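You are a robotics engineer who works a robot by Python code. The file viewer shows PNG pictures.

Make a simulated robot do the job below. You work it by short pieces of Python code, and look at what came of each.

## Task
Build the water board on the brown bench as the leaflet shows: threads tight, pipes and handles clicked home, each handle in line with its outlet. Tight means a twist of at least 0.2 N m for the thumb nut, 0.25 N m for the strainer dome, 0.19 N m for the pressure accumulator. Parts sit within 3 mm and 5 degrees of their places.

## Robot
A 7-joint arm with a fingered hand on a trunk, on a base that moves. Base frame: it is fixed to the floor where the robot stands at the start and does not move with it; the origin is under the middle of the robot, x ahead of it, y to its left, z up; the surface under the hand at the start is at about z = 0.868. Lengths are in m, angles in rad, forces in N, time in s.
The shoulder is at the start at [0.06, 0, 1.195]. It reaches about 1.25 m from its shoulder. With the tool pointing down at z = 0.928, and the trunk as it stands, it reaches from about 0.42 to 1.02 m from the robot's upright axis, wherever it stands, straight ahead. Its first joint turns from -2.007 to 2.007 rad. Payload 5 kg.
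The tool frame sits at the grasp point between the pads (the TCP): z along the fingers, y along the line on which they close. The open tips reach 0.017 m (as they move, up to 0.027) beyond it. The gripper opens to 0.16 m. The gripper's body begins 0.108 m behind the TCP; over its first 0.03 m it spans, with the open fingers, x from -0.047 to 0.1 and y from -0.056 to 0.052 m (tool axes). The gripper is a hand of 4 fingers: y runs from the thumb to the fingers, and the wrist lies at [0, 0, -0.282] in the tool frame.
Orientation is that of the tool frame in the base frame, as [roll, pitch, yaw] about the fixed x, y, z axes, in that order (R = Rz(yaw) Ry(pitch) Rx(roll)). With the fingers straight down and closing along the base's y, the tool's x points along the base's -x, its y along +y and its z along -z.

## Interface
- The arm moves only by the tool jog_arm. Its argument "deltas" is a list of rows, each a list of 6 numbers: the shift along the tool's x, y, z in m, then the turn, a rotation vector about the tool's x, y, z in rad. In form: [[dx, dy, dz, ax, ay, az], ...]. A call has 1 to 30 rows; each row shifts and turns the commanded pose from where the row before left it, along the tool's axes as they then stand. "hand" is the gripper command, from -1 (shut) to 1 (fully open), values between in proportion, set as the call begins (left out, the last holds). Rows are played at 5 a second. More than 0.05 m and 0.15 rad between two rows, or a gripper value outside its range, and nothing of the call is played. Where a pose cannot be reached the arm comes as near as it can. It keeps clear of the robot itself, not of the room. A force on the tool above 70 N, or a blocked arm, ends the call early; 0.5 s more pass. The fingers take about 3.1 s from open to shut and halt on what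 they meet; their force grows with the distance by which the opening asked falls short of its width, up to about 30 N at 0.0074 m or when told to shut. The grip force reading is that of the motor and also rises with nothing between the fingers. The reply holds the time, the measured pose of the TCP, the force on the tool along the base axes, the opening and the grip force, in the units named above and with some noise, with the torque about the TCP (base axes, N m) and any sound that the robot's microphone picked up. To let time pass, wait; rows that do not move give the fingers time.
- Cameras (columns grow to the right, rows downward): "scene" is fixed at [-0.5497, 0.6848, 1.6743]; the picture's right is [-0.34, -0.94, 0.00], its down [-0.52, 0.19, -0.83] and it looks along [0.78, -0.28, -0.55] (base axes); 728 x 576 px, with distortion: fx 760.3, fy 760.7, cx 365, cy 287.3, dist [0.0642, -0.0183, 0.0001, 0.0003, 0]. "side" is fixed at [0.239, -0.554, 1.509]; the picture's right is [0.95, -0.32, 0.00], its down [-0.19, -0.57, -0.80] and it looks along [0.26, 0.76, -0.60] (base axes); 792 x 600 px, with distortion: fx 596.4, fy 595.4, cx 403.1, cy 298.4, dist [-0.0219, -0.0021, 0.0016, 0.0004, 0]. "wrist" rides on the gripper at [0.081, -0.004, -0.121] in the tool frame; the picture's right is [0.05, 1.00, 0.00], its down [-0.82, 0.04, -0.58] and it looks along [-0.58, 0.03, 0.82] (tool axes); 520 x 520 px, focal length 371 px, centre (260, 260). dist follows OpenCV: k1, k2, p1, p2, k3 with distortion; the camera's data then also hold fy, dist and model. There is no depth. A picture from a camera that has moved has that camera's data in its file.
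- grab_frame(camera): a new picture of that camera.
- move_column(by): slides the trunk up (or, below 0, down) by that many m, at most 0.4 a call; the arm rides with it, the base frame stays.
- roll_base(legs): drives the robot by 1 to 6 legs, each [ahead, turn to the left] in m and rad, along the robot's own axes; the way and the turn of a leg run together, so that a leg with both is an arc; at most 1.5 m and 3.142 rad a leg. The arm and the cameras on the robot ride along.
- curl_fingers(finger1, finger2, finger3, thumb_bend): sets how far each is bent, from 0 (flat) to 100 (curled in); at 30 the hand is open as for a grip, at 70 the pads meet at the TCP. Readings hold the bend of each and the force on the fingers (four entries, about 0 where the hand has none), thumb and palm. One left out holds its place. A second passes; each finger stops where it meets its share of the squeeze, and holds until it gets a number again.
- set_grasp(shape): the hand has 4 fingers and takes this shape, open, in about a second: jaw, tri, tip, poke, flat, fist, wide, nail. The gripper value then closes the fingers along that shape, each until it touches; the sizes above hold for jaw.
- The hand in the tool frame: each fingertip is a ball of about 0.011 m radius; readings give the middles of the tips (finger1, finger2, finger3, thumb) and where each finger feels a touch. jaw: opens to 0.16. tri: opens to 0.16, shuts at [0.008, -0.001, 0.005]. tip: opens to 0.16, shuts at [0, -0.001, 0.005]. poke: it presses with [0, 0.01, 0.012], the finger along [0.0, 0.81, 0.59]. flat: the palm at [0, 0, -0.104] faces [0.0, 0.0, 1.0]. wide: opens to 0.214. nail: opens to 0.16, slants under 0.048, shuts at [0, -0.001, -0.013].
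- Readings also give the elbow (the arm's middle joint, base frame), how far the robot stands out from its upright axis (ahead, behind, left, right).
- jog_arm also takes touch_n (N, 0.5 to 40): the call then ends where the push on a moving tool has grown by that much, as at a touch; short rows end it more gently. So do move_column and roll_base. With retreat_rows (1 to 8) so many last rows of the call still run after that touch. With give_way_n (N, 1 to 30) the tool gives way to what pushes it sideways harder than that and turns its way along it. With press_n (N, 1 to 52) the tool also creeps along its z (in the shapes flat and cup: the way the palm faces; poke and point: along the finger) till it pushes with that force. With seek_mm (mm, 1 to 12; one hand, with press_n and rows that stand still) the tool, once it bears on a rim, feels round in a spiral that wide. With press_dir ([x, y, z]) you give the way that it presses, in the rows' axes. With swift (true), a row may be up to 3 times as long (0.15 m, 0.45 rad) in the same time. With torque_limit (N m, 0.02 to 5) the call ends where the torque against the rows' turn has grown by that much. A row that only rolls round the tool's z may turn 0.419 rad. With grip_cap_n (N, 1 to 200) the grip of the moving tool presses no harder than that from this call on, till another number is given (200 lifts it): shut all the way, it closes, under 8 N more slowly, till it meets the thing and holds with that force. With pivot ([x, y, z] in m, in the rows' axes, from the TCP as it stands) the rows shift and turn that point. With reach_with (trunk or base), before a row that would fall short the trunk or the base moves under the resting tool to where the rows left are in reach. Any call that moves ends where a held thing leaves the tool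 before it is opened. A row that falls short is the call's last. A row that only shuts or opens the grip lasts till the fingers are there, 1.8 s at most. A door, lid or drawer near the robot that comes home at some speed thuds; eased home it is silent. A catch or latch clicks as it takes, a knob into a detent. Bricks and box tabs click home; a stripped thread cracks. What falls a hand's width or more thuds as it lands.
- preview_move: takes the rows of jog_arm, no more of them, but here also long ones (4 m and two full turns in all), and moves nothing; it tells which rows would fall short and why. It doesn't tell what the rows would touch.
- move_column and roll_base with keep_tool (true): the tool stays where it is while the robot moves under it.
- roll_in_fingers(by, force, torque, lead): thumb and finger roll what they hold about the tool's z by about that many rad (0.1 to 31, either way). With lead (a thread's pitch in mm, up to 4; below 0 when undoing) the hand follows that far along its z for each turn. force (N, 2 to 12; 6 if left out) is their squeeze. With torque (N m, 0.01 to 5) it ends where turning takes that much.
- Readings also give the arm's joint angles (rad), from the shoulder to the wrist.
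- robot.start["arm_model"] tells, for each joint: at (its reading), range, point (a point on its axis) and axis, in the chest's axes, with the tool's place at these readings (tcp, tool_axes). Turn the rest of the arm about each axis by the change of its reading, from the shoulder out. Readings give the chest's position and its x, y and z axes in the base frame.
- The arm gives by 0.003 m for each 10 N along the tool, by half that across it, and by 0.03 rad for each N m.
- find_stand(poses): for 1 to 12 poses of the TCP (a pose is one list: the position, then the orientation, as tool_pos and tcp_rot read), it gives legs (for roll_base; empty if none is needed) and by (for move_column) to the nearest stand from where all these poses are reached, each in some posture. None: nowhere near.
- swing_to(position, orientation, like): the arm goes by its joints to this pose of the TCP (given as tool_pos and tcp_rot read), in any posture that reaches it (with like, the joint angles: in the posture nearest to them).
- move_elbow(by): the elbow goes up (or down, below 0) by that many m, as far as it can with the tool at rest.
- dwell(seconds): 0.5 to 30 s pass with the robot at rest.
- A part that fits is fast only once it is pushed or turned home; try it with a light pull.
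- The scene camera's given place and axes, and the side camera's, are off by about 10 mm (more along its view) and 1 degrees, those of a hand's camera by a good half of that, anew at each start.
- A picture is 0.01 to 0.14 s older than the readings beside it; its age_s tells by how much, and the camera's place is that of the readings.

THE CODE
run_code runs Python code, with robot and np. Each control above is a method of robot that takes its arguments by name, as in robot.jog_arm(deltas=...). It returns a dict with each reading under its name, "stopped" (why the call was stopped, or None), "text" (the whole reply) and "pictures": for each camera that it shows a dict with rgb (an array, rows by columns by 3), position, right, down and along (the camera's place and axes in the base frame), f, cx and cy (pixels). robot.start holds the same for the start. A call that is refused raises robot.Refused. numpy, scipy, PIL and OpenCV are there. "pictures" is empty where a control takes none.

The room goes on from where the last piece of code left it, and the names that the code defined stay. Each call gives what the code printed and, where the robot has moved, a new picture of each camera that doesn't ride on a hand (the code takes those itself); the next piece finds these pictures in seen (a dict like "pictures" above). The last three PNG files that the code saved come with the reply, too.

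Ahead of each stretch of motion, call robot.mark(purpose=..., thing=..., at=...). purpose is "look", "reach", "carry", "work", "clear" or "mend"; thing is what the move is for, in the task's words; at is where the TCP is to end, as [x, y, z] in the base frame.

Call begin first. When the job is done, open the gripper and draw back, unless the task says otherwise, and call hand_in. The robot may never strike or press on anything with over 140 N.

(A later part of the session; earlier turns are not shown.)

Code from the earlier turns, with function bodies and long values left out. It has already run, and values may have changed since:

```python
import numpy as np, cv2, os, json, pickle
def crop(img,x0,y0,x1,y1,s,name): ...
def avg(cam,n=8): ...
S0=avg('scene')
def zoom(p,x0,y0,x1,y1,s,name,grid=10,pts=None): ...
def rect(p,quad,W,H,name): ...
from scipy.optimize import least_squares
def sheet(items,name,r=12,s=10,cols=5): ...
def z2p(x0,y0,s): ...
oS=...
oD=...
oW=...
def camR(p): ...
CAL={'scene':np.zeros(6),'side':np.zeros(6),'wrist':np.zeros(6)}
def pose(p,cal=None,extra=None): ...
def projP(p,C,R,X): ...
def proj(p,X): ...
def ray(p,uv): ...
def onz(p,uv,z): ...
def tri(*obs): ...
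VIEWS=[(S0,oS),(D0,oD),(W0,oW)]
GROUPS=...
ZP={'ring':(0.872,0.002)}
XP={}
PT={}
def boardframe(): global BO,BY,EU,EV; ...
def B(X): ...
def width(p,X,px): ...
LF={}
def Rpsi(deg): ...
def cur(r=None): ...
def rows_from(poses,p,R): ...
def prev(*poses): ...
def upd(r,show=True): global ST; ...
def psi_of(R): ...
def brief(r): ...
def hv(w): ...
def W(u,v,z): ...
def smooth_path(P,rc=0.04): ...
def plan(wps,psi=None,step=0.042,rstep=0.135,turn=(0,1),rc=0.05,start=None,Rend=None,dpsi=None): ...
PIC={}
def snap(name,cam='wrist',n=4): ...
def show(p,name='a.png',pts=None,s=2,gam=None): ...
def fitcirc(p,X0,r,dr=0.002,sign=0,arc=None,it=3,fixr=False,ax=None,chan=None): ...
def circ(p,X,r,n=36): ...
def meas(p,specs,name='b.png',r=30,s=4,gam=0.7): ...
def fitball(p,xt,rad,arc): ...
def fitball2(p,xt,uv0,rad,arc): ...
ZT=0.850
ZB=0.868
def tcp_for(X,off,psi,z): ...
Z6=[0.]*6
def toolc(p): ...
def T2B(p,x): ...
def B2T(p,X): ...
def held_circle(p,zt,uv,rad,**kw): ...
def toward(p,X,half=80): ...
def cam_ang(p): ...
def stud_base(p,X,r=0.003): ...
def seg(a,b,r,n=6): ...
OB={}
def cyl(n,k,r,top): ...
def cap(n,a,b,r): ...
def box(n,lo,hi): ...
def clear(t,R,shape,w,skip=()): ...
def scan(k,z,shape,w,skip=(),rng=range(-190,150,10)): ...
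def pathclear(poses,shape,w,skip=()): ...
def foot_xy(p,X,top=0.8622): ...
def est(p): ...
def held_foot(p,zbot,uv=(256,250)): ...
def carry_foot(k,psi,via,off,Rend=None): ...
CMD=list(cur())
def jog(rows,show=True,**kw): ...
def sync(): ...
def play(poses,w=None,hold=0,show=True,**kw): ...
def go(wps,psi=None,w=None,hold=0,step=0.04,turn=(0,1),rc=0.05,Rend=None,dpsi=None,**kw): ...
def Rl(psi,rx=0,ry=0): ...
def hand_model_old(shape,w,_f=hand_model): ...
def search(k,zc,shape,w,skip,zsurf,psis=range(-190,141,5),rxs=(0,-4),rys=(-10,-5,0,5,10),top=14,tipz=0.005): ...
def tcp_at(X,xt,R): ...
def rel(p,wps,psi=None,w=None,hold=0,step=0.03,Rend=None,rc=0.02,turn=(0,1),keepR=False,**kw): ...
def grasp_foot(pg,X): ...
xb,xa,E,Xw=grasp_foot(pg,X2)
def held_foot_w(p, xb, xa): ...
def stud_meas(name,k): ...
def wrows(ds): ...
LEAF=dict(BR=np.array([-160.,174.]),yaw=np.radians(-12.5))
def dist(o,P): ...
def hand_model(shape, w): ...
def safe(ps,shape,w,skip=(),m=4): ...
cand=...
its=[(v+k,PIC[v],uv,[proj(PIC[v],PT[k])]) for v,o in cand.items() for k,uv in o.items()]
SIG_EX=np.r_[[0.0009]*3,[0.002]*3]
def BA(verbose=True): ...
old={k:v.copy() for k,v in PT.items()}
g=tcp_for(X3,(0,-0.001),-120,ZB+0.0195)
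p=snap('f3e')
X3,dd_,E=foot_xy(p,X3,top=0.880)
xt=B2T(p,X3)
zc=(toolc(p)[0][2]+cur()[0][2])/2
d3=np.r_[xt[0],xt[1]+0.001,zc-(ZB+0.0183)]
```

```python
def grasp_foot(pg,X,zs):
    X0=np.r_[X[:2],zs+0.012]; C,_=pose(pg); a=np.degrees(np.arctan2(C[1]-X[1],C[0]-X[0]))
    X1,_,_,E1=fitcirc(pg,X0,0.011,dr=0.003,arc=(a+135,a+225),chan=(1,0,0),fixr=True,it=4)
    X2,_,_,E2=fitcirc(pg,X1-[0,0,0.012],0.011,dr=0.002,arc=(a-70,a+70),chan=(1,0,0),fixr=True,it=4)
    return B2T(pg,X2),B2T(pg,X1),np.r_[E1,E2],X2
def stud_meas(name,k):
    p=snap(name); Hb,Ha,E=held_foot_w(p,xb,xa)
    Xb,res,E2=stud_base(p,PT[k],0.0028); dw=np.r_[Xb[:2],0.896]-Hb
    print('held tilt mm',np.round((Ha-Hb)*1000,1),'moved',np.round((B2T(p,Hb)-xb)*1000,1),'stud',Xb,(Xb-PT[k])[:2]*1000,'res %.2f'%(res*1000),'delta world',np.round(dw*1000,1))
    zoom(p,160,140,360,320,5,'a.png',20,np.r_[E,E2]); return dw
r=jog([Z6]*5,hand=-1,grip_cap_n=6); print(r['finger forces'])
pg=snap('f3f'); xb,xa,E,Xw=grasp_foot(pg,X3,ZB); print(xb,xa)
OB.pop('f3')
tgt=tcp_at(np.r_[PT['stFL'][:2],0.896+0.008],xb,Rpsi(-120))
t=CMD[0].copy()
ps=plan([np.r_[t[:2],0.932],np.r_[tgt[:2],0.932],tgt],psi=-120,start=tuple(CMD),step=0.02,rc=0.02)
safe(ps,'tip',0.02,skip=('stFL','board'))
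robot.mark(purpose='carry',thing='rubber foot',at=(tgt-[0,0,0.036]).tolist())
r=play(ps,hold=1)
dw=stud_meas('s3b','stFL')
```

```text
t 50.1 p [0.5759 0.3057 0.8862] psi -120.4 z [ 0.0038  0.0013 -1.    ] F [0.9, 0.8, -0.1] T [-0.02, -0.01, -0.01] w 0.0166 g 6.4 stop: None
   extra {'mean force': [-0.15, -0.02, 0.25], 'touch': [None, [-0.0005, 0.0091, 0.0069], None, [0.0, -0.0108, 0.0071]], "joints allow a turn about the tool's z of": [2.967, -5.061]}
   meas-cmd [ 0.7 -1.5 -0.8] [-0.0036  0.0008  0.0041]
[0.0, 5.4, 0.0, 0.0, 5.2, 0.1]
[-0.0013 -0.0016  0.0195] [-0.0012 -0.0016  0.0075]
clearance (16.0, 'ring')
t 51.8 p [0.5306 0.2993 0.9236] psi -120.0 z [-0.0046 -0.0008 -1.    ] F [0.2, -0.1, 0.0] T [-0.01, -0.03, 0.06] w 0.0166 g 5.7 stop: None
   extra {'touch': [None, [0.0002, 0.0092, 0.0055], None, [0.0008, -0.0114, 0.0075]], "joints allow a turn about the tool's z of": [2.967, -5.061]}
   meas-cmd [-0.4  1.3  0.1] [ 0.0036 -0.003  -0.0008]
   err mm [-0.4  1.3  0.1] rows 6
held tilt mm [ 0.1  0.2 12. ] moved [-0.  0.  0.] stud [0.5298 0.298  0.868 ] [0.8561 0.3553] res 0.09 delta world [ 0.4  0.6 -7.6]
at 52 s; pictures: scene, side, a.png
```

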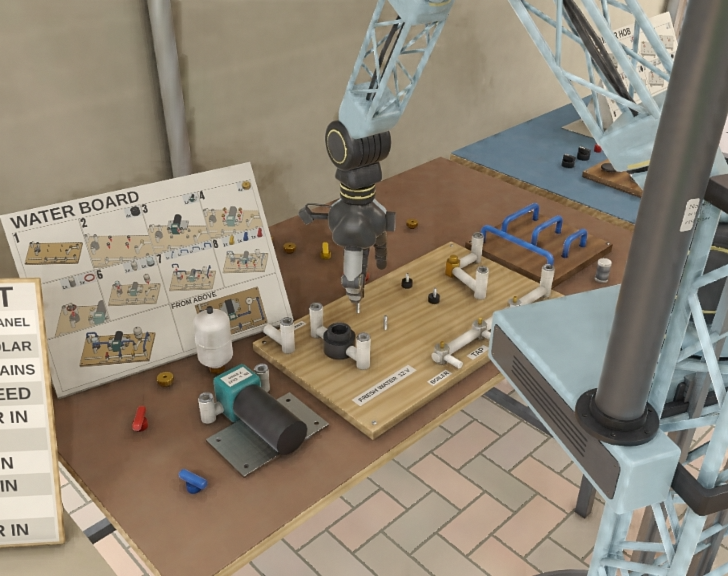

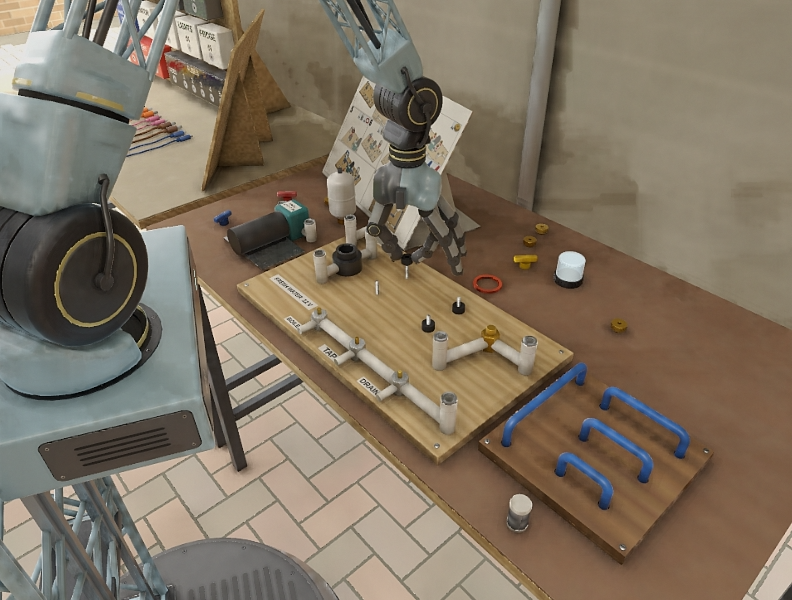

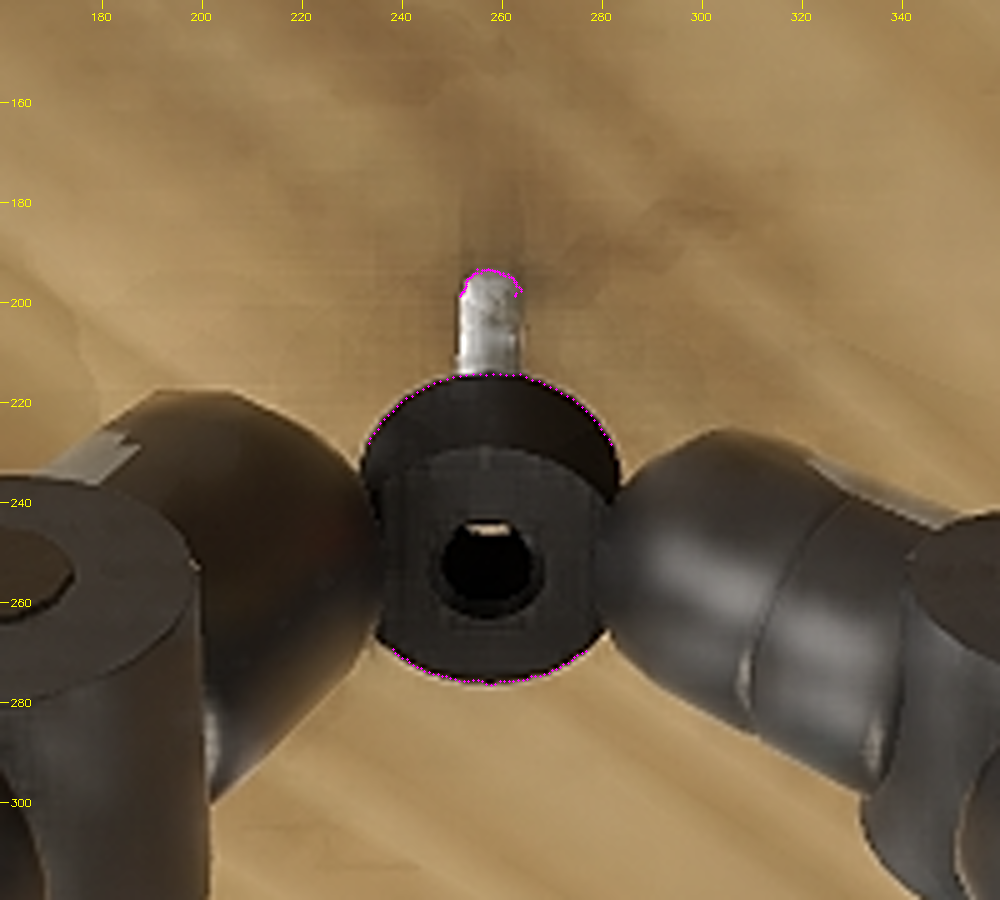

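```python
def insert_foot(dw):
    rows=wrows([[dw[0]*0.7,dw[1]*0.7,-0.003]]+[[0,0,(dw[2]+0.003-0.0265)/7]]*7)
    return jog(rows,touch_n=3)
r=insert_foot(dw)
p=snap('s3c'); zoom(p,160,140,360,320,4,'a.png',20)
if not r['stopped']:
    robot.mark(purpose='clear',thing='rubber foot',at=(CMD[0]+[0,0,0.05]).tolist())
    r=jog([Z6],hand=hv(0.036)); cyl('stFL_f','stFL',11,880)
def leaf_at(f): LEAF.update(BR=np.array([-160.,174.])*(1-f)+np.array([-105.,263.])*f,yaw=np.radians(-12.5)*(1-f))
def push_pose(f,psi,rx,ry,back=0):
    leaf_at(f); c_,s_=np.cos(LEAF['yaw']),np.sin(LEAF['yaw']); q=LEAF['BR']+np.array([[c_,-s_],[s_,c_]])@[-25,9.8-back]
    R=Rl(psi,rx,ry); return tcp_at(W(q[0],q[1],0.890),(0,0.029,0.006),R),R
def clear_ex(t,R,skip=()):
    S=hand_model('tip+',0.036); S=np.delete(S,[10,11],0); P=t+(S[:,:3]/1000)@R.T
    Pb=np.c_[(P-BO)@EU,(P-BO)@EV,P[:,2]]*1000
    return min((round(float((dist(o,Pb)-S[:,3]).min()),1),n,int((dist(o,Pb)-S[:,3]).argmin())) for n,o in OB.items() if n not in skip)
res=[]
for psi in range(-170,-120,5):
    for ry in (10,15,20):
        for rx in (0,-5):
            res.append((min(clear_ex(*push_pose(f,psi,rx,ry)) for f in (0,0.25,0.5,0.75,1)),psi,rx,ry))
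leaf_at(0)
for x in sorted(res,reverse=True)[:14]: print(x)
```

```text
t 53.9 p [0.5309 0.3007 0.8902] psi -120.0 z [-0.0046 -0.0008 -1.    ] F [-0.6, -0.5, 0.4] T [-0.03, -0.02, -0.01] w 0.0166 g 5.6 stop: None
   extra {'touch': [None, [-0.0006, 0.0094, 0.0056], None, [-0.0004, -0.0114, 0.0064]], "joints allow a turn about the tool's z of": [2.967, -5.061]}
   meas-cmd [-0.3  1.9  0.8] [ 0.0027 -0.0023 -0.0006]
t 55.5 p [0.5312 0.3009 0.8902] psi -120.0 z [-0.0046 -0.0008 -1.    ] F [0.0, 0.1, -0.1] T [0.0, 0.02, 0.05] w 0.0343 g 0.1 stop: None
   extra {'mean force': [-0.38, -0.28, 0.13], "joints allow a turn about the tool's z of": [2.967, -5.061]}
   meas-cmd [0.1 1.7 0.6] [ 0.002  -0.0017 -0.0004]
((11.6, 'leaflet', 37), -140, 0, 20)
((10.2, 'leaflet', 21), -140, -5, 20)
((9.1, 'leaflet', 21), -145, 0, 20)
((9.0, 'leaflet', 21), -145, 0, 15)
((6.8, 'tankpipe', 21), -135, 0, 20)
((6.7, 'leaflet', 36), -145, 0, 10)
((6.6, 'leaflet', 37), -140, 0, 15)
((6.3, 'tankpipe', 20), -135, -5, 20)
((6.0, 'leaflet', 37), -140, -5, 15)
((5.9, 'leaflet', 21), -145, -5, 15)
((5.8, 'leaflet', 21), -145, -5, 20)
((4.9, 'leaflet', 37), -145, -5, 10)
((4.6, 'leaflet', 21), -150, 0, 20)
((4.5, 'leaflet', 21), -150, 0, 15)
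at 56 s; pictures: scene, side, a.png
```

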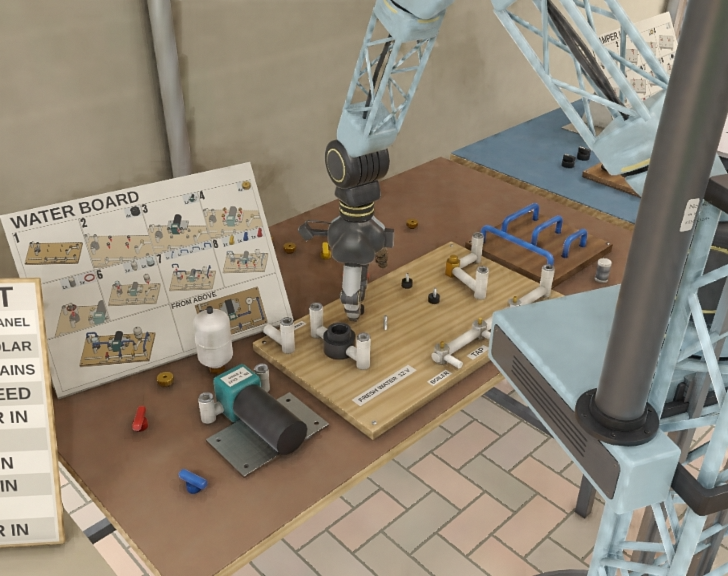

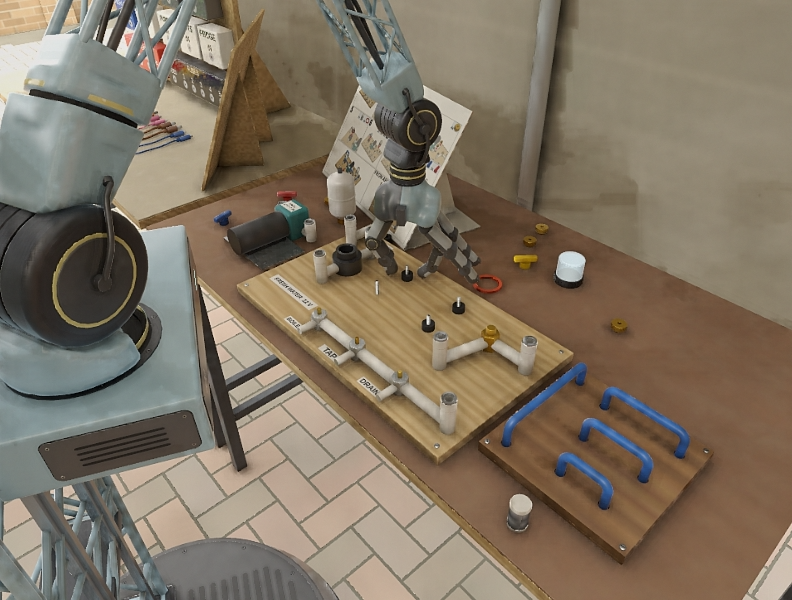

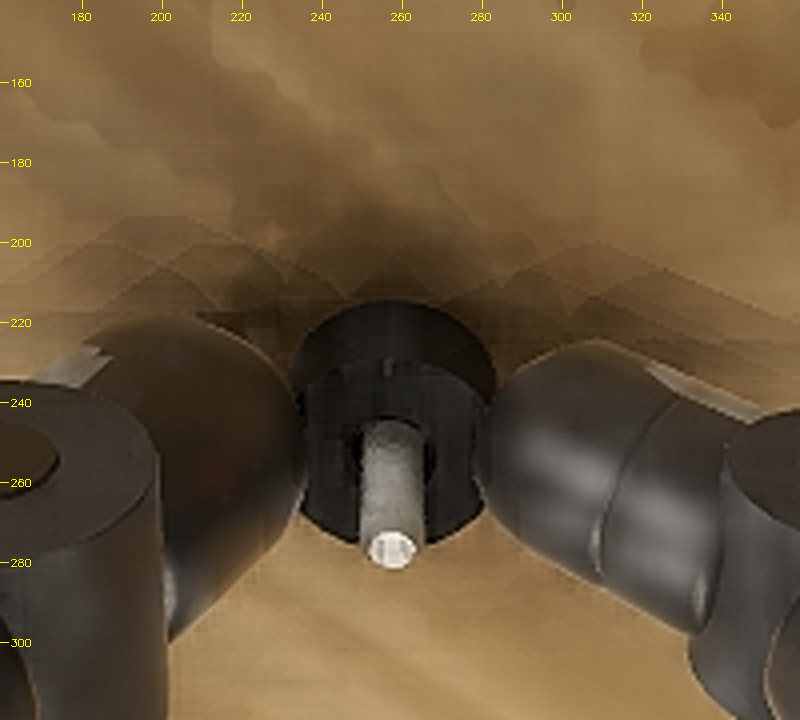

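```python
print(B(onz(PIC['f2a'],(515,103),0.882)),B(onz(PIC['f2a'],(484,97),0.882)))
cap('tankpipe',(-231,93,882),(-231,146,882),8)
def push_pose(f,psi,rx,ry,back=0,zc=0.897):
    leaf_at(f); c_,s_=np.cos(LEAF['yaw']),np.sin(LEAF['yaw']); q=LEAF['BR']+np.array([[c_,-s_],[s_,c_]])@[-25,(zc*1000-850)*0.5606-12.6-back]
    R=Rl(psi,rx,ry); leaf_at(0); return tcp_at(W(q[0],q[1],zc),(0,0.028,0.006),R),R
a0,Rp=push_pose(0,-141,0,20,back=10); a1,_=push_pose(1,-141,0,20)
t=CMD[0].copy()
ps=plan([t+[0,0,0.055],a0-EV*0.012+[0,0,0.05],a0],psi=-141,Rend=np.radians([0,20,0]),start=tuple(CMD),turn=(0.12,0.6),step=0.03,rc=0.03)
print([clear(*q,'tip+',0.036,('stFL','stFL_f','board')) for q in ps])
print(robot.preview_move(deltas=rows_from(ps+[(a1,Rp)],*CMD))['text'])
safe(ps,'tip+',0.036,skip=('stFL','stFL_f','board'),m=4)
robot.mark(purpose='mend',thing='leaflet',at=a1.tolist())
r=play(ps,hold=1)
p=snap('lp0'); show(p,gam=0.8,pts=[proj(p,W(-160,174,ZT))])
```

```text
[-235.2635  152.7488  882.    ] [-222.3606  150.461   882.    ]
[(41.9, 'str'), (45.3, 'sStrIn'), (33.8, 'sStrIn'), (16.3, 'sStrIn'), (5.5, 'sStrIn'), (7.8, 'sStrIn'), (21.5, 'sStrIn'), (31.0, 'sTank'), (35.7, 'tankpipe'), (14.4, 'tankpipe'), (6.1, 'tankpipe')]
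every row is in reach
fingertips at the last pose, as now bent (base frame): [[0.746, 0.372, 0.924], [0.671, 0.428, 0.898], [0.704, 0.332, 0.907], [0.634, 0.473, 0.901]]
clearance (4.7, 'sStrIn')
t 58.3 p [0.544  0.4628 0.9056] psi -141.0 z [ 0.263   0.2156 -0.9404] F [0.1, -0.4, 0.1] T [0.01, 0.03, 0.01] w 0.0343 g 0.1 stop: None
   extra {"joints allow a turn about the tool's z of": [2.618, -5.934]}
   meas-cmd [-0.7  1.4  3. ] [ 0.002  -0.0021  0.0016]
   err mm [-0.7  1.4  3. ] rows 11
at 58 s; pictures: scene, side, a.png
```

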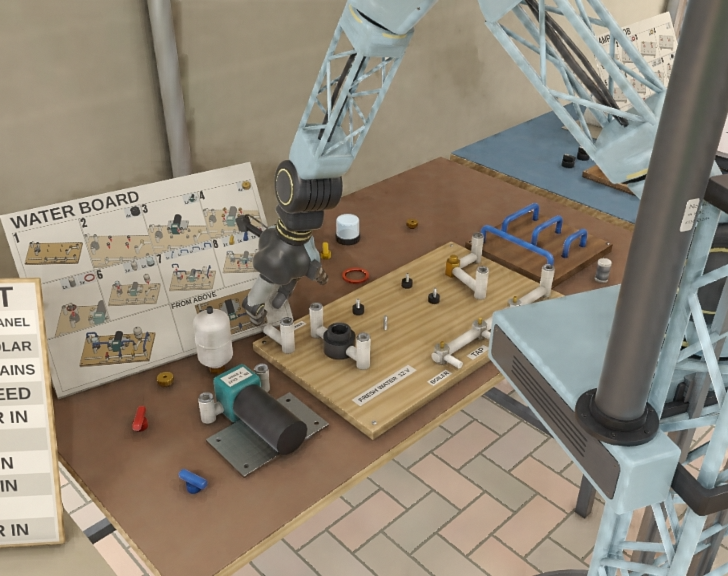

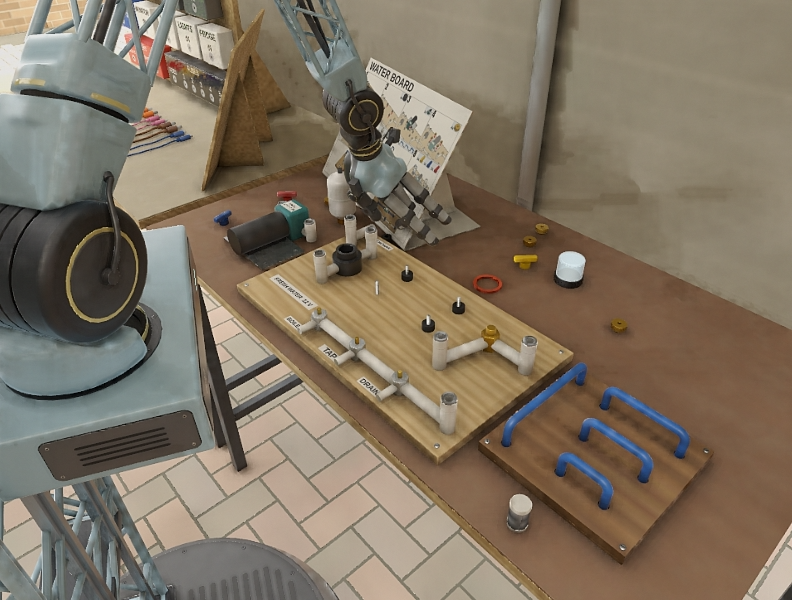

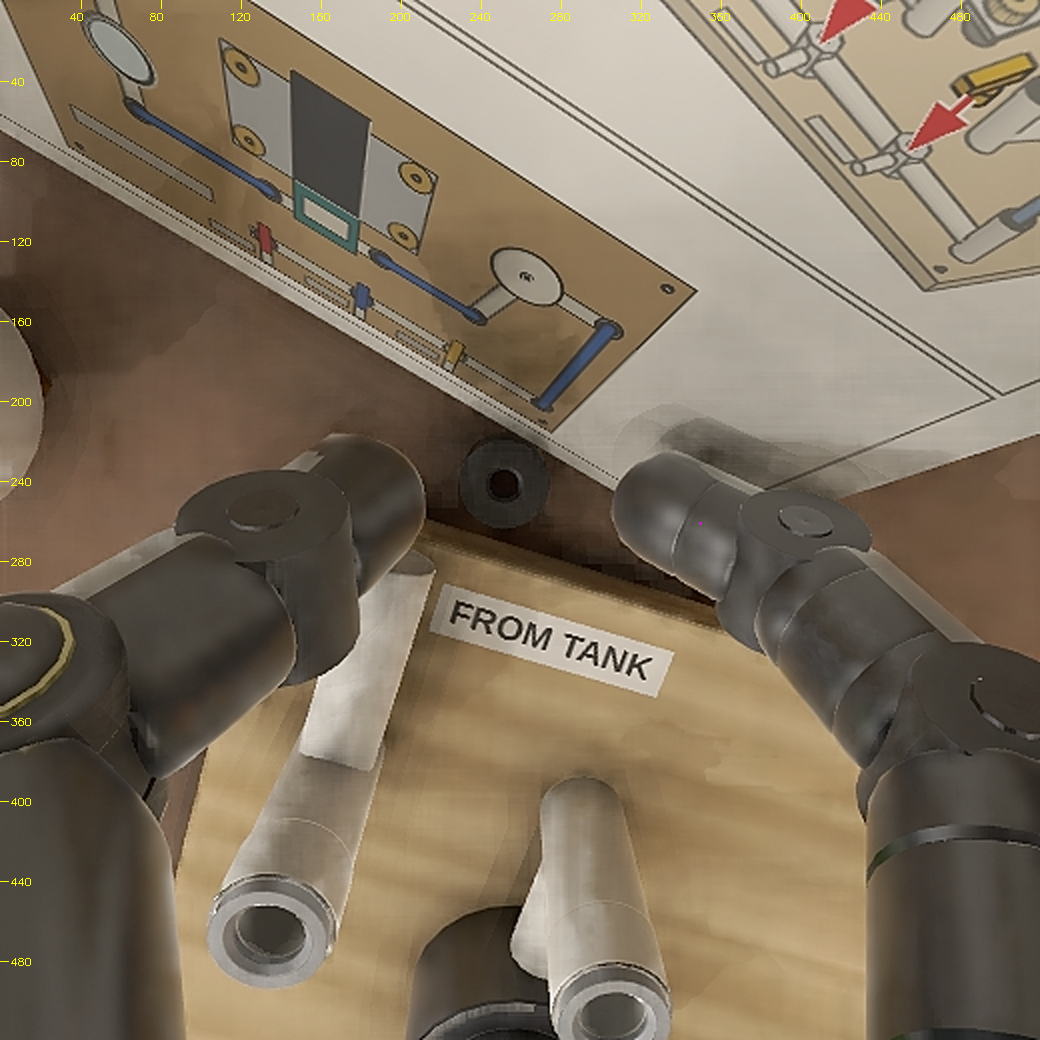

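```python
ac,_=push_pose(0,-141,0,20); dz=np.array([0,0,-0.002])
ps=[(a0*0.5+ac*0.5+dz,Rp),(ac+dz,Rp)]+[(ac+(a1-ac)*f+dz,Rp) for f in np.linspace(0.06,0.7,11)]
r=play(ps,touch_n=8); print(r['finger forces'])
p=snap('lp1'); show(p,gam=0.8,pts=[proj(p,W(-105,263,ZT))])
ss=snap('sM','scene',3); dd=snap('dM','side',3)
LP=[LF[k] for k in LF]
zoom(ss,0,120,340,420,3.2,'b.png',20,[proj(ss,X) for X in LP])
```

```text
t 61.9 p [0.6229 0.4528 0.901 ] psi -141.0 z [ 0.263   0.2156 -0.9404] F [-0.5, 0.3, 0.7] T [0.02, 0.0, 0.0] w 0.0345 g 0.1 stop: None
   extra {'touch': [None, [0.0064, 0.027, 0.0197], None, None], "joints allow a turn about the tool's z of": [2.443, -5.585]}
   meas-cmd [ 0.2 -0.7  0.4] [ 0.002  -0.0021  0.0016]
   err mm [ 0.2 -0.7  0.4] rows 13
[0.0, 0.7, 0.1, 0.0, 0.0, 0.0]
at 62 s; pictures: scene, side, a.png, b.png
```

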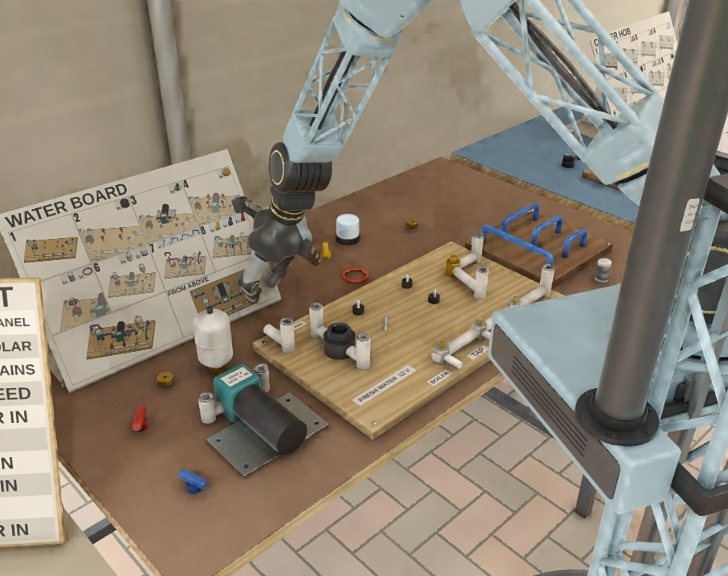

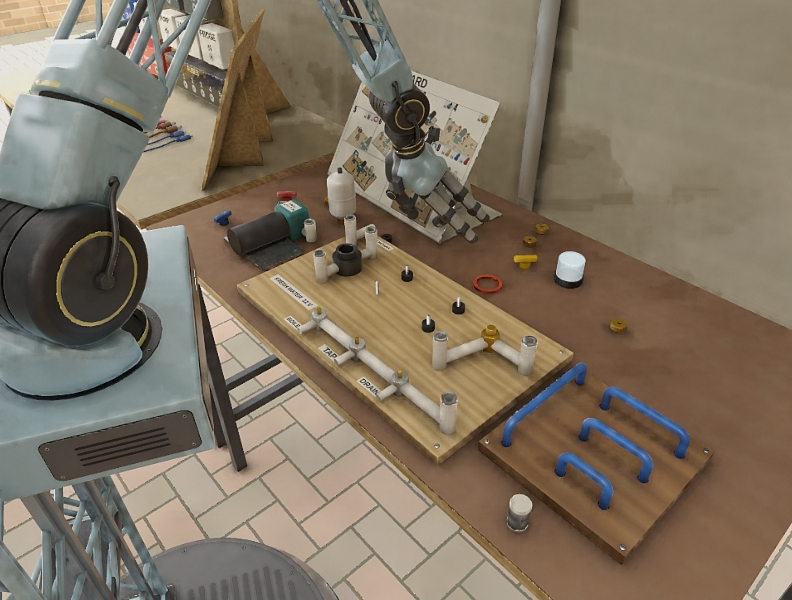

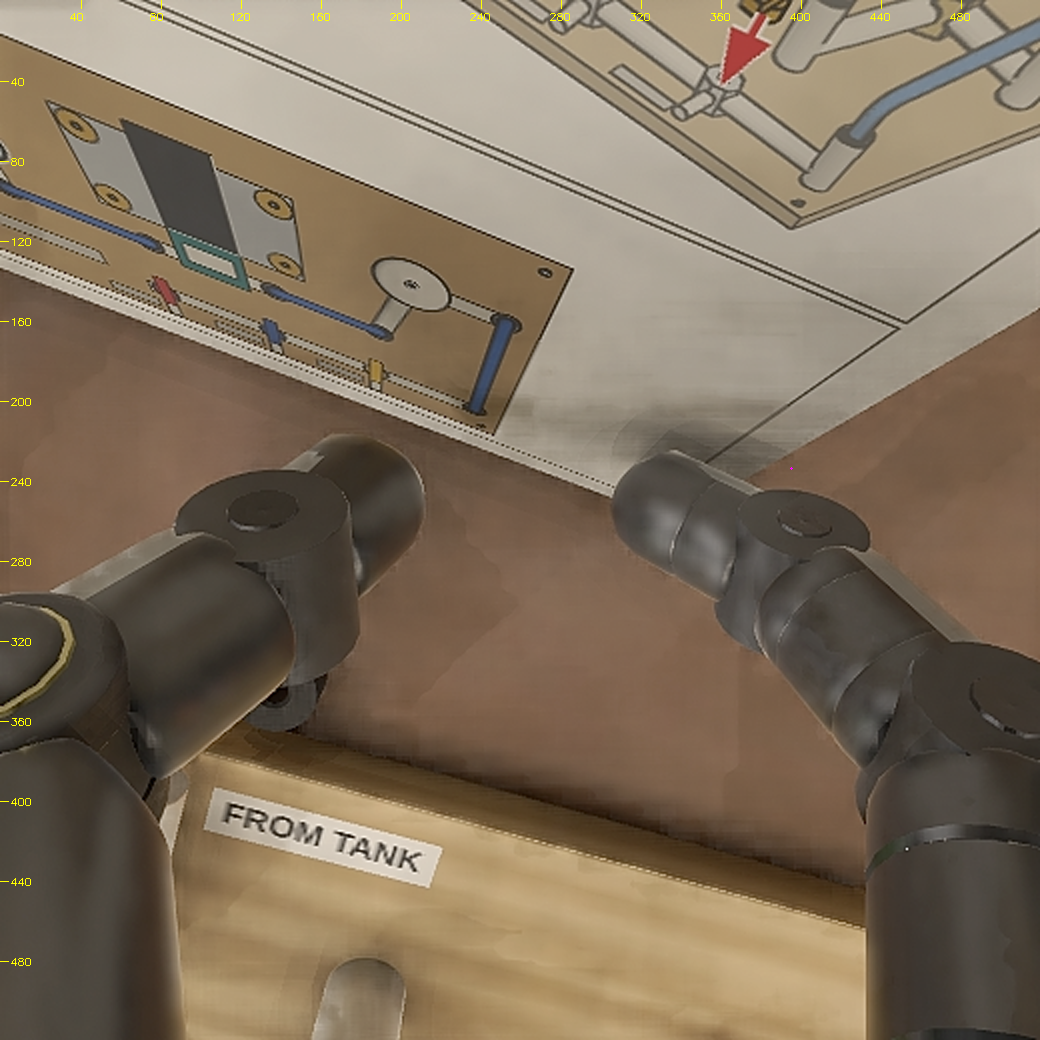

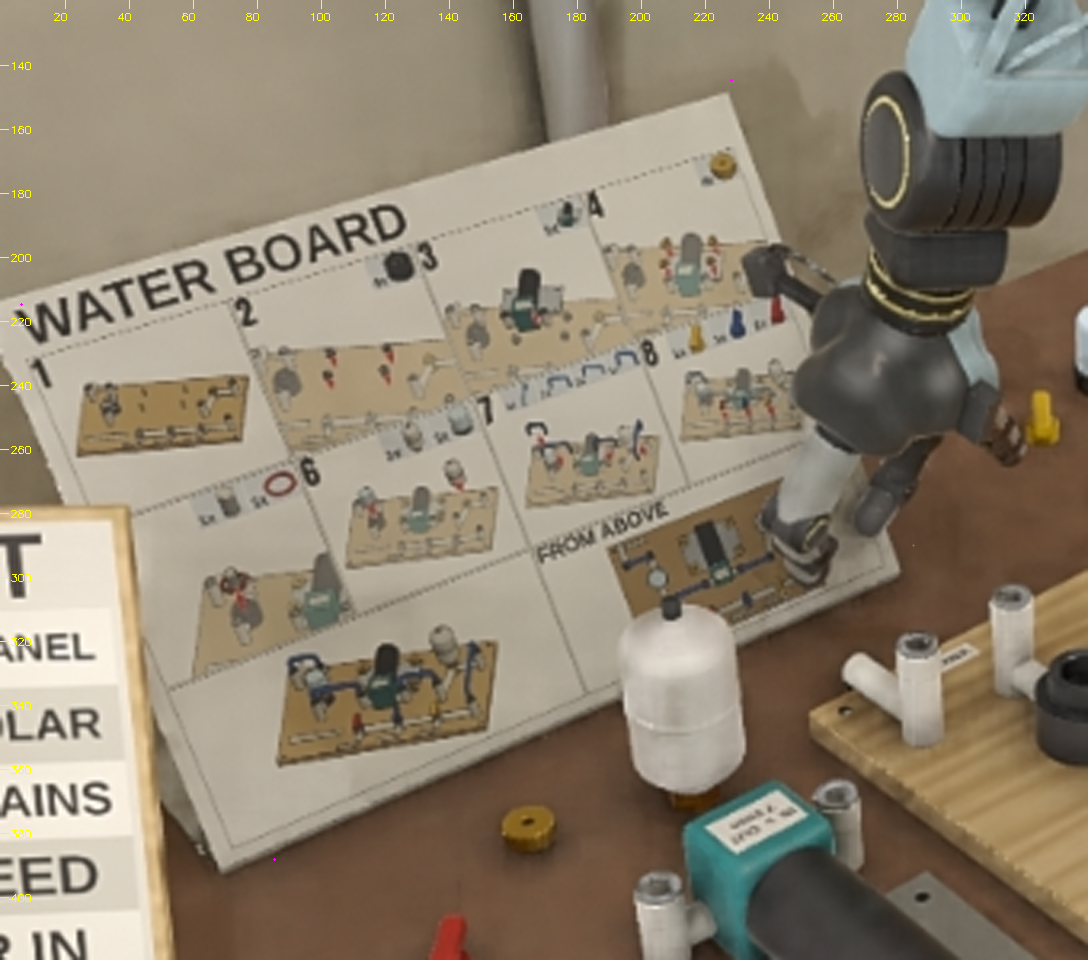

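```python
s_=z2p(0,120,3.2)
print('BR',B(onz(ss,s_(899,575),ZT)),'BL',B(onz(ss,s_(224,873),ZT)),'orig',B(onz(S0,(284,290.5),ZT)),B(onz(S0,(83.5,388),ZT)))
d=(EU*0.010+EV*0.019)
r=jog(wrows([d/4]*4),touch_n=8)
ss=snap('sM','scene',3)
zoom(ss,0,120,340,420,3.2,'b.png',20,[proj(ss,X) for X in LP])
p=snap('lp2'); show(p,gam=0.8,pts=[])
```

```text
BR [-129.1853  245.8698  850.    ] BL [-547.7342  265.9254  850.    ] orig [-104.931   265.2683  850.    ] [-526.5364  260.4471  850.    ]
t 63.3 p [0.6447 0.4507 0.9017] psi -141.0 z [ 0.263   0.2156 -0.9404] F [-0.5, -0.3, 1.8] T [-0.03, -0.03, -0.07] w 0.0346 g 0.1 stop: None
   extra {'touch': [None, [0.0062, 0.0279, 0.0194], None, None], "joints allow a turn about the tool's z of": [2.443, -5.585]}
   meas-cmd [ 0.5 -1.   1. ] [ 0.0015 -0.0015  0.0012]
at 63 s; pictures: scene, side, b.png, a.png
```

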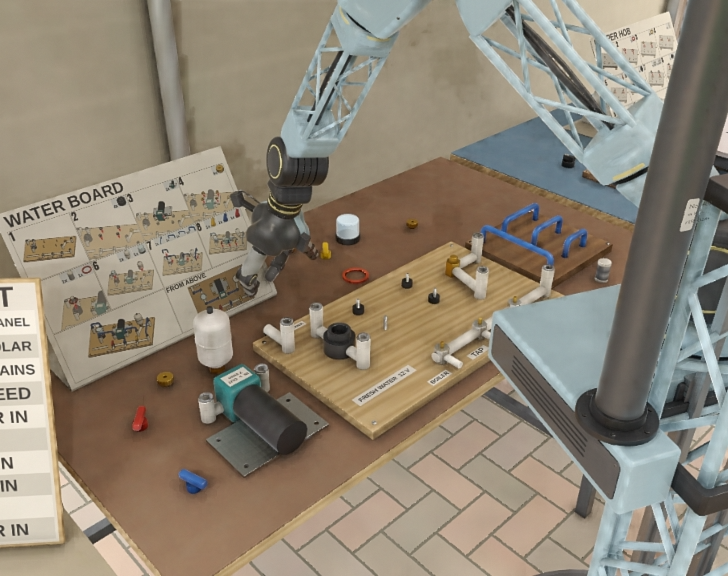

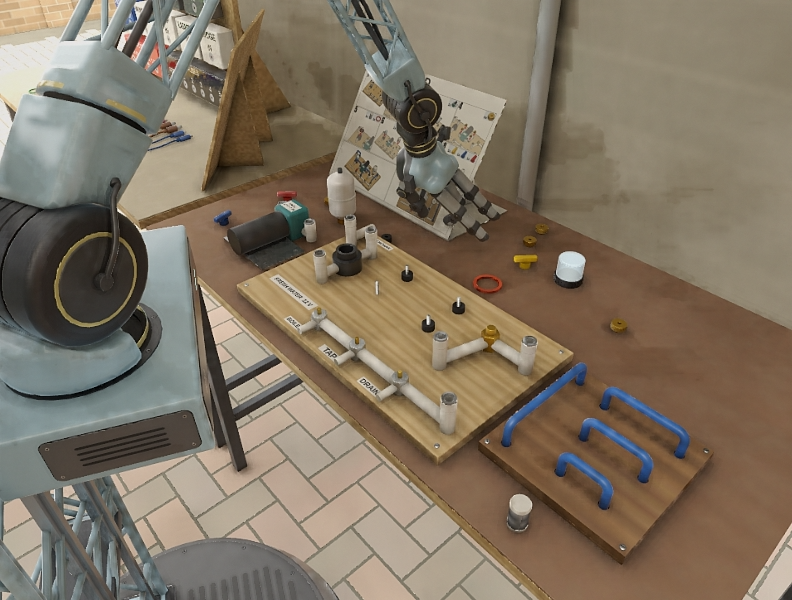

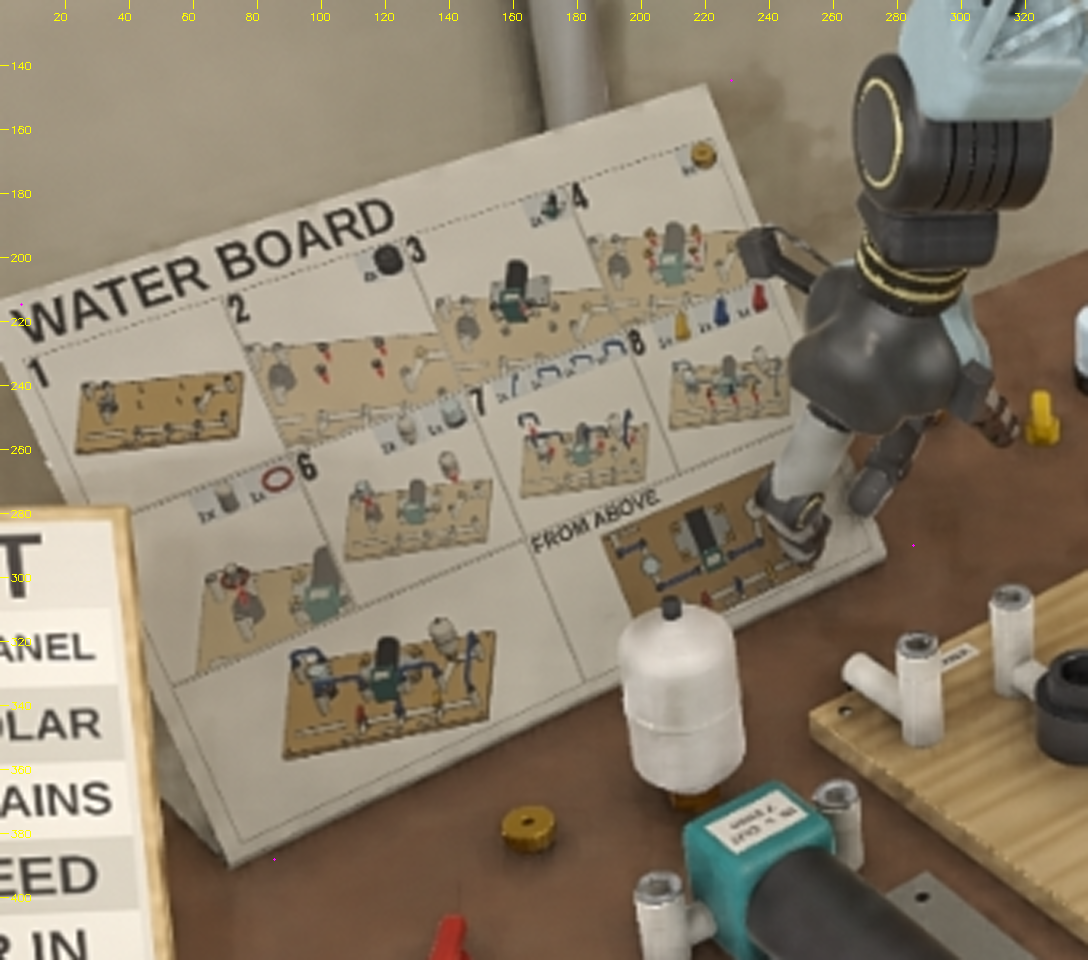

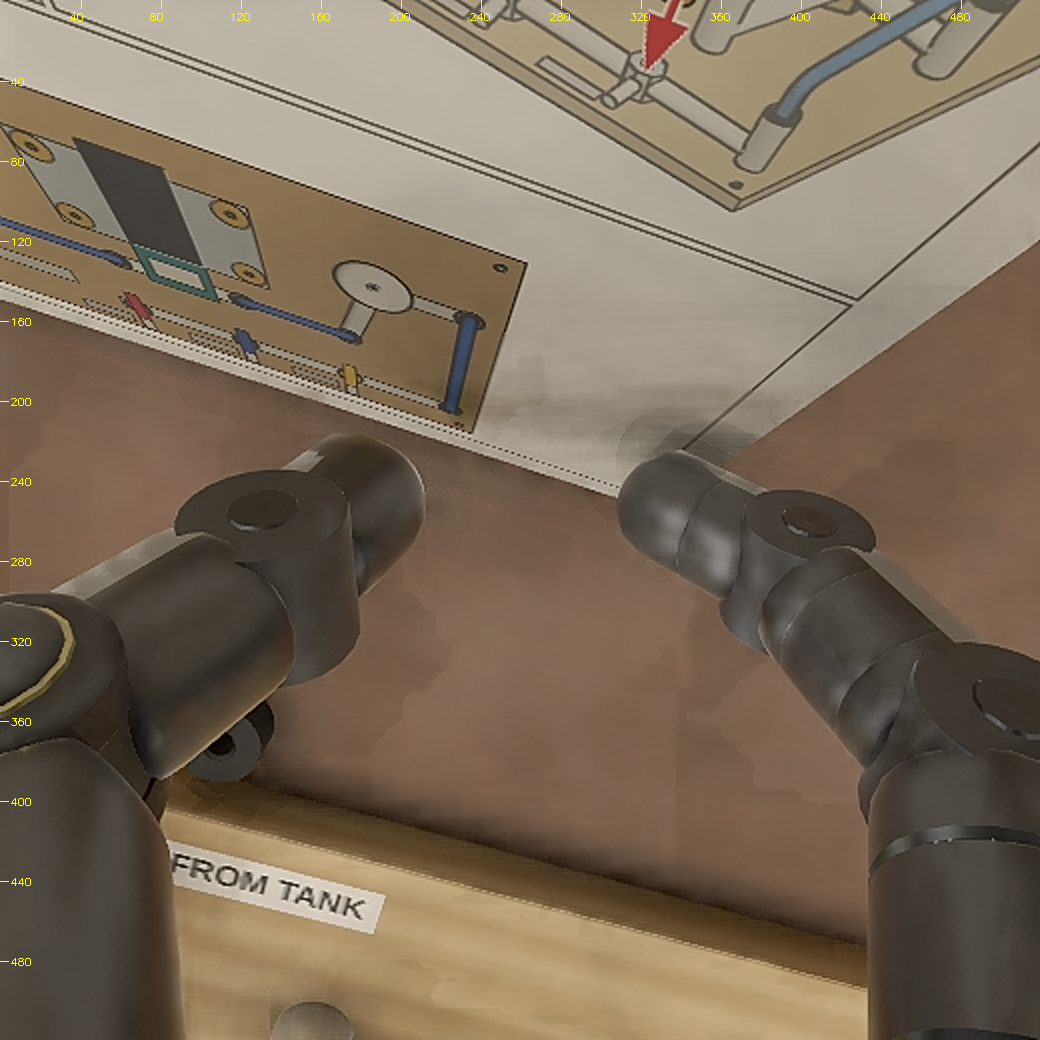

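```python
BRn=B(onz(ss,s_(886,558),ZT)); BLn=B(onz(ss,s_(231,869),ZT)); print(BRn,BLn)
LEAF.update(BR=BRn[:2]+[0,-2],yaw=np.arctan2(BRn[1]-BLn[1],BRn[0]-BLn[0])-np.radians(0.5)); print(LEAF)
q=PIC['lp0']; X1,dd_,E=foot_xy(q,onz(q,(252,241.5),0.8622)); print(X1,B(X1),dd_); PT['f1']=X1; cyl('f1','f1',11,862)
print('board edge',B(onz(q,(350,310),ZB)),B(onz(q,(220,269),ZB)))
box('board',(-261,-151,840),(261,151,868))
for ps_ in range(-155,-110,5): print(ps_,clear(np.r_[X1[:2],0.869],Rpsi(ps_),'tip',0.034,('f1',)),clear(np.r_[X1[:2],0.869],Rpsi(ps_),'tip',0.034,('f1','board')),clear(np.r_[PT['stNL'][:2],0.887],Rpsi(ps_),'tip',0.036,('stNL','board')))
```

```text
[-123.4211  265.9986  850.    ] [-543.8     266.4167  850.    ]
{'BR': array([-123.4211,  263.9986]), 'yaw': np.float64(-0.00972114163726532)}
[0.5391 0.4629 0.8622] [-213.5577  169.0197  862.2   ] [-2.7 -1.3]
board edge [-156.5972  153.6968  868.    ] [-224.3939  154.5158  868.    ]
-155 (-18.0, 'board') (6.2, 'tankpipe') (10.6, 'stNR_f')
-150 (-13.7, 'board') (3.8, 'tankpipe') (3.0, 'stNR')
-145 (-5.1, 'board') (1.4, 'tankpipe') (-5.5, 'stNR')
-140 (-4.6, 'board') (-1.0, 'tankpipe') (-5.7, 'stNR')
-135 (-7.1, 'board') (-3.4, 'tankpipe') (2.7, 'stNR')
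-130 (-9.5, 'board') (-5.8, 'tankpipe') (10.3, 'stNR_f')
-125 (-11.7, 'board') (-8.1, 'tankpipe') (18.1, 'stFR_f')
-120 (-13.9, 'board') (-10.2, 'tankpipe') (12.3, 'stFR_f')
-115 (-15.9, 'board') (-12.1, 'tankpipe') (9.6, 'stFR_f')
at 63 s; pictures: none, as the robot has not moved
```

```python
X1=onz(q,(252,241.5),0.8615); X1[2]=0.8622; print(B(X1)); PT['f1']=X1; cyl('f1','f1',11,862)
box('board',(-262,-153,840),(262,153,868))
PS=-157
g=tcp_for(X1,(0,-0.001),PS,0.869)
print(clear(g,Rpsi(PS),'tip+',0.032,('f1',)))
t=CMD[0].copy()
ps=plan([t-EV*0.03-EU*0.01+[0,0,0.018],g+EV*0.012+[0,0,0.062],g+EV*0.003+[0,0,0.04]],psi=PS,start=tuple(CMD),turn=(0.15,0.9),step=0.025,rc=0.03)
print([clear(*x,'tip+',0.034) for x in ps])
safe(ps[1:],'tip+',0.034,m=4) if False else None
c_=min(clear(*x,'tip+',0.034) for x in ps[1:]); print(c_)
assert c_[0]>4
robot.mark(purpose='reach',thing='rubber foot',at=g.tolist())
r=play(ps,hold=1)
p=snap('f1a'); X1b,dd_,E=foot_xy(p,X1); print(X1b,B(X1b),dd_)
show(p,gam=0.8,pts=E)
```

```text
[-213.4277  170.7288  862.2   ]
(2.0, 'board')
[(17.1, 'leaflet'), (36.4, 'leaflet'), (51.1, 'f1'), (48.5, 'tankpipe'), (39.0, 'tankpipe'), (26.4, 'tankpipe'), (15.9, 'tankpipe')]
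(15.9, 'tankpipe')
t 65.1 p [0.5436 0.4646 0.91  ] psi -156.6 z [ 0.0088 -0.0001 -1.    ] F [-0.9, 0.3, -1.2] T [0.0, 0.01, -0.02] w 0.034 g 0.0 stop: None
   extra {"joints allow a turn about the tool's z of": [1.92, -5.76]}
   meas-cmd [-0.3  0.9  1. ] [-0.0036  0.008  -0.0066]
   err mm [-0.3  0.9  1. ] rows 7
[0.5416 0.464  0.8622] [-213.6224  171.6824  862.2   ] [-0.2  1.2]
at 65 s; pictures: scene, side, a.png
```

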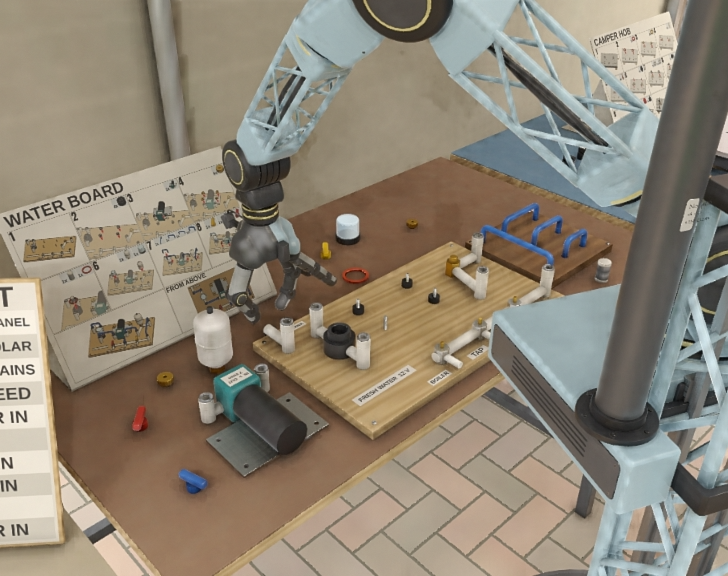

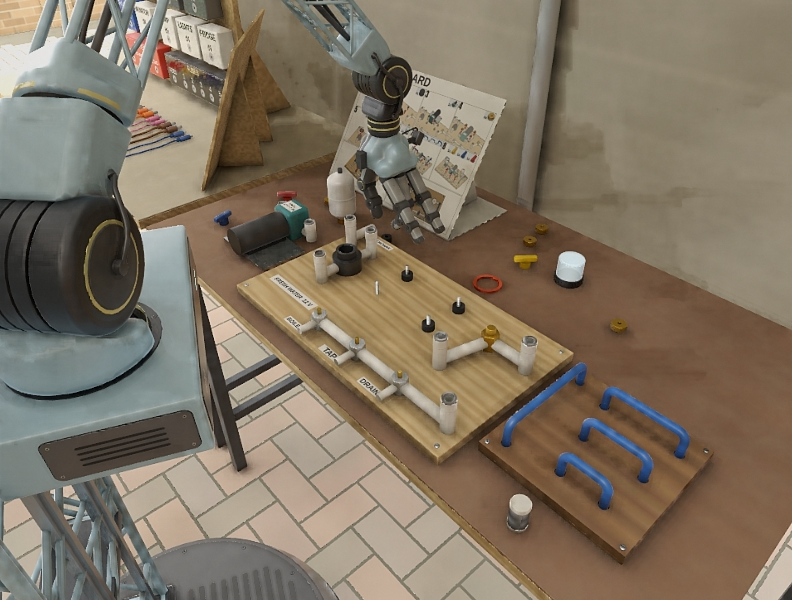

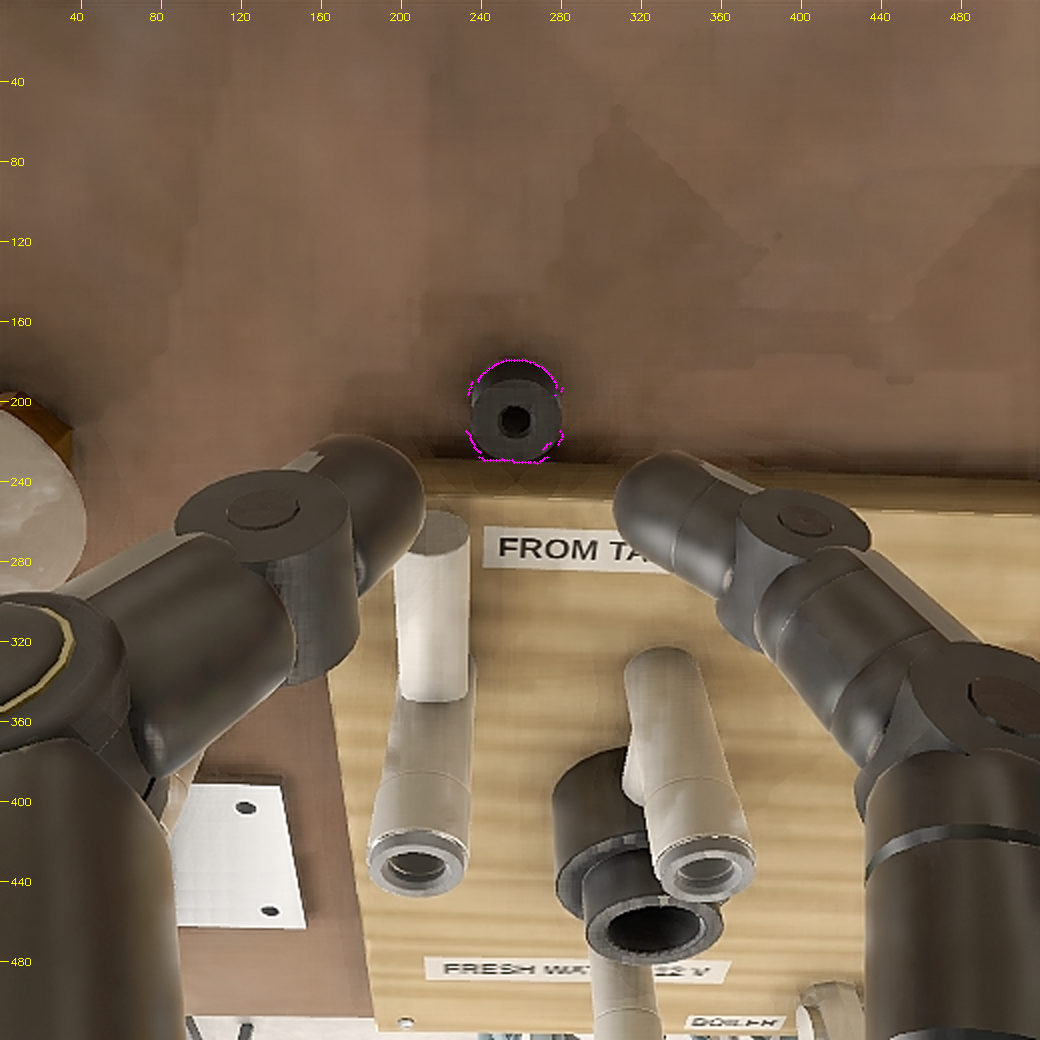

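```python
Xe=onz(p,(257,248.5),ZB); X1h=onz(p,(257,210),0.8612); print('edge',B(Xe),'foot',B(X1h),'pipe end',B(onz(p,(217,266),0.882)))
g=tcp_for(X1h,(-0.0012,-0.001),PS,0.8695)
r=rel(p,[g+[0,0,0.022],g],psi=PS,step=0.008,touch_n=3)
p=snap('f1b'); X1c,dd_,E=foot_xy(p,X1h); print(B2T(p,X1c),toolc(p)[0],r['finger forces'])
zoom(p,130,160,390,360,4,'a.png',20,E)
```

```text
edge [-212.5447  154.1929  868.    ] foot [-213.2846  171.6579  861.2   ] pipe end [-230.9078  152.9498  882.    ]
t 67.2 p [0.5434 0.4632 0.8697] psi -157.0 z [ 0.0015 -0.0011 -1.    ] F [0.9, 0.7, 0.7] T [0.01, 0.01, -0.03] w 0.034 g 0.0 stop: None
   extra {"joints allow a turn about the tool's z of": [1.92, -5.76]}
   meas-cmd [ 0.8 -0.8 -0.1] [-0.0034  0.0034 -0.0033]
   err mm [ 0.2 -0.1  0.2]
[-0.0023 -0.0013  0.0072] [0.5424 0.4632 0.8694] [0.1, 0.0, 0.0, 0.0, 0.1, 0.0]
at 67 s; pictures: scene, side, a.png
```

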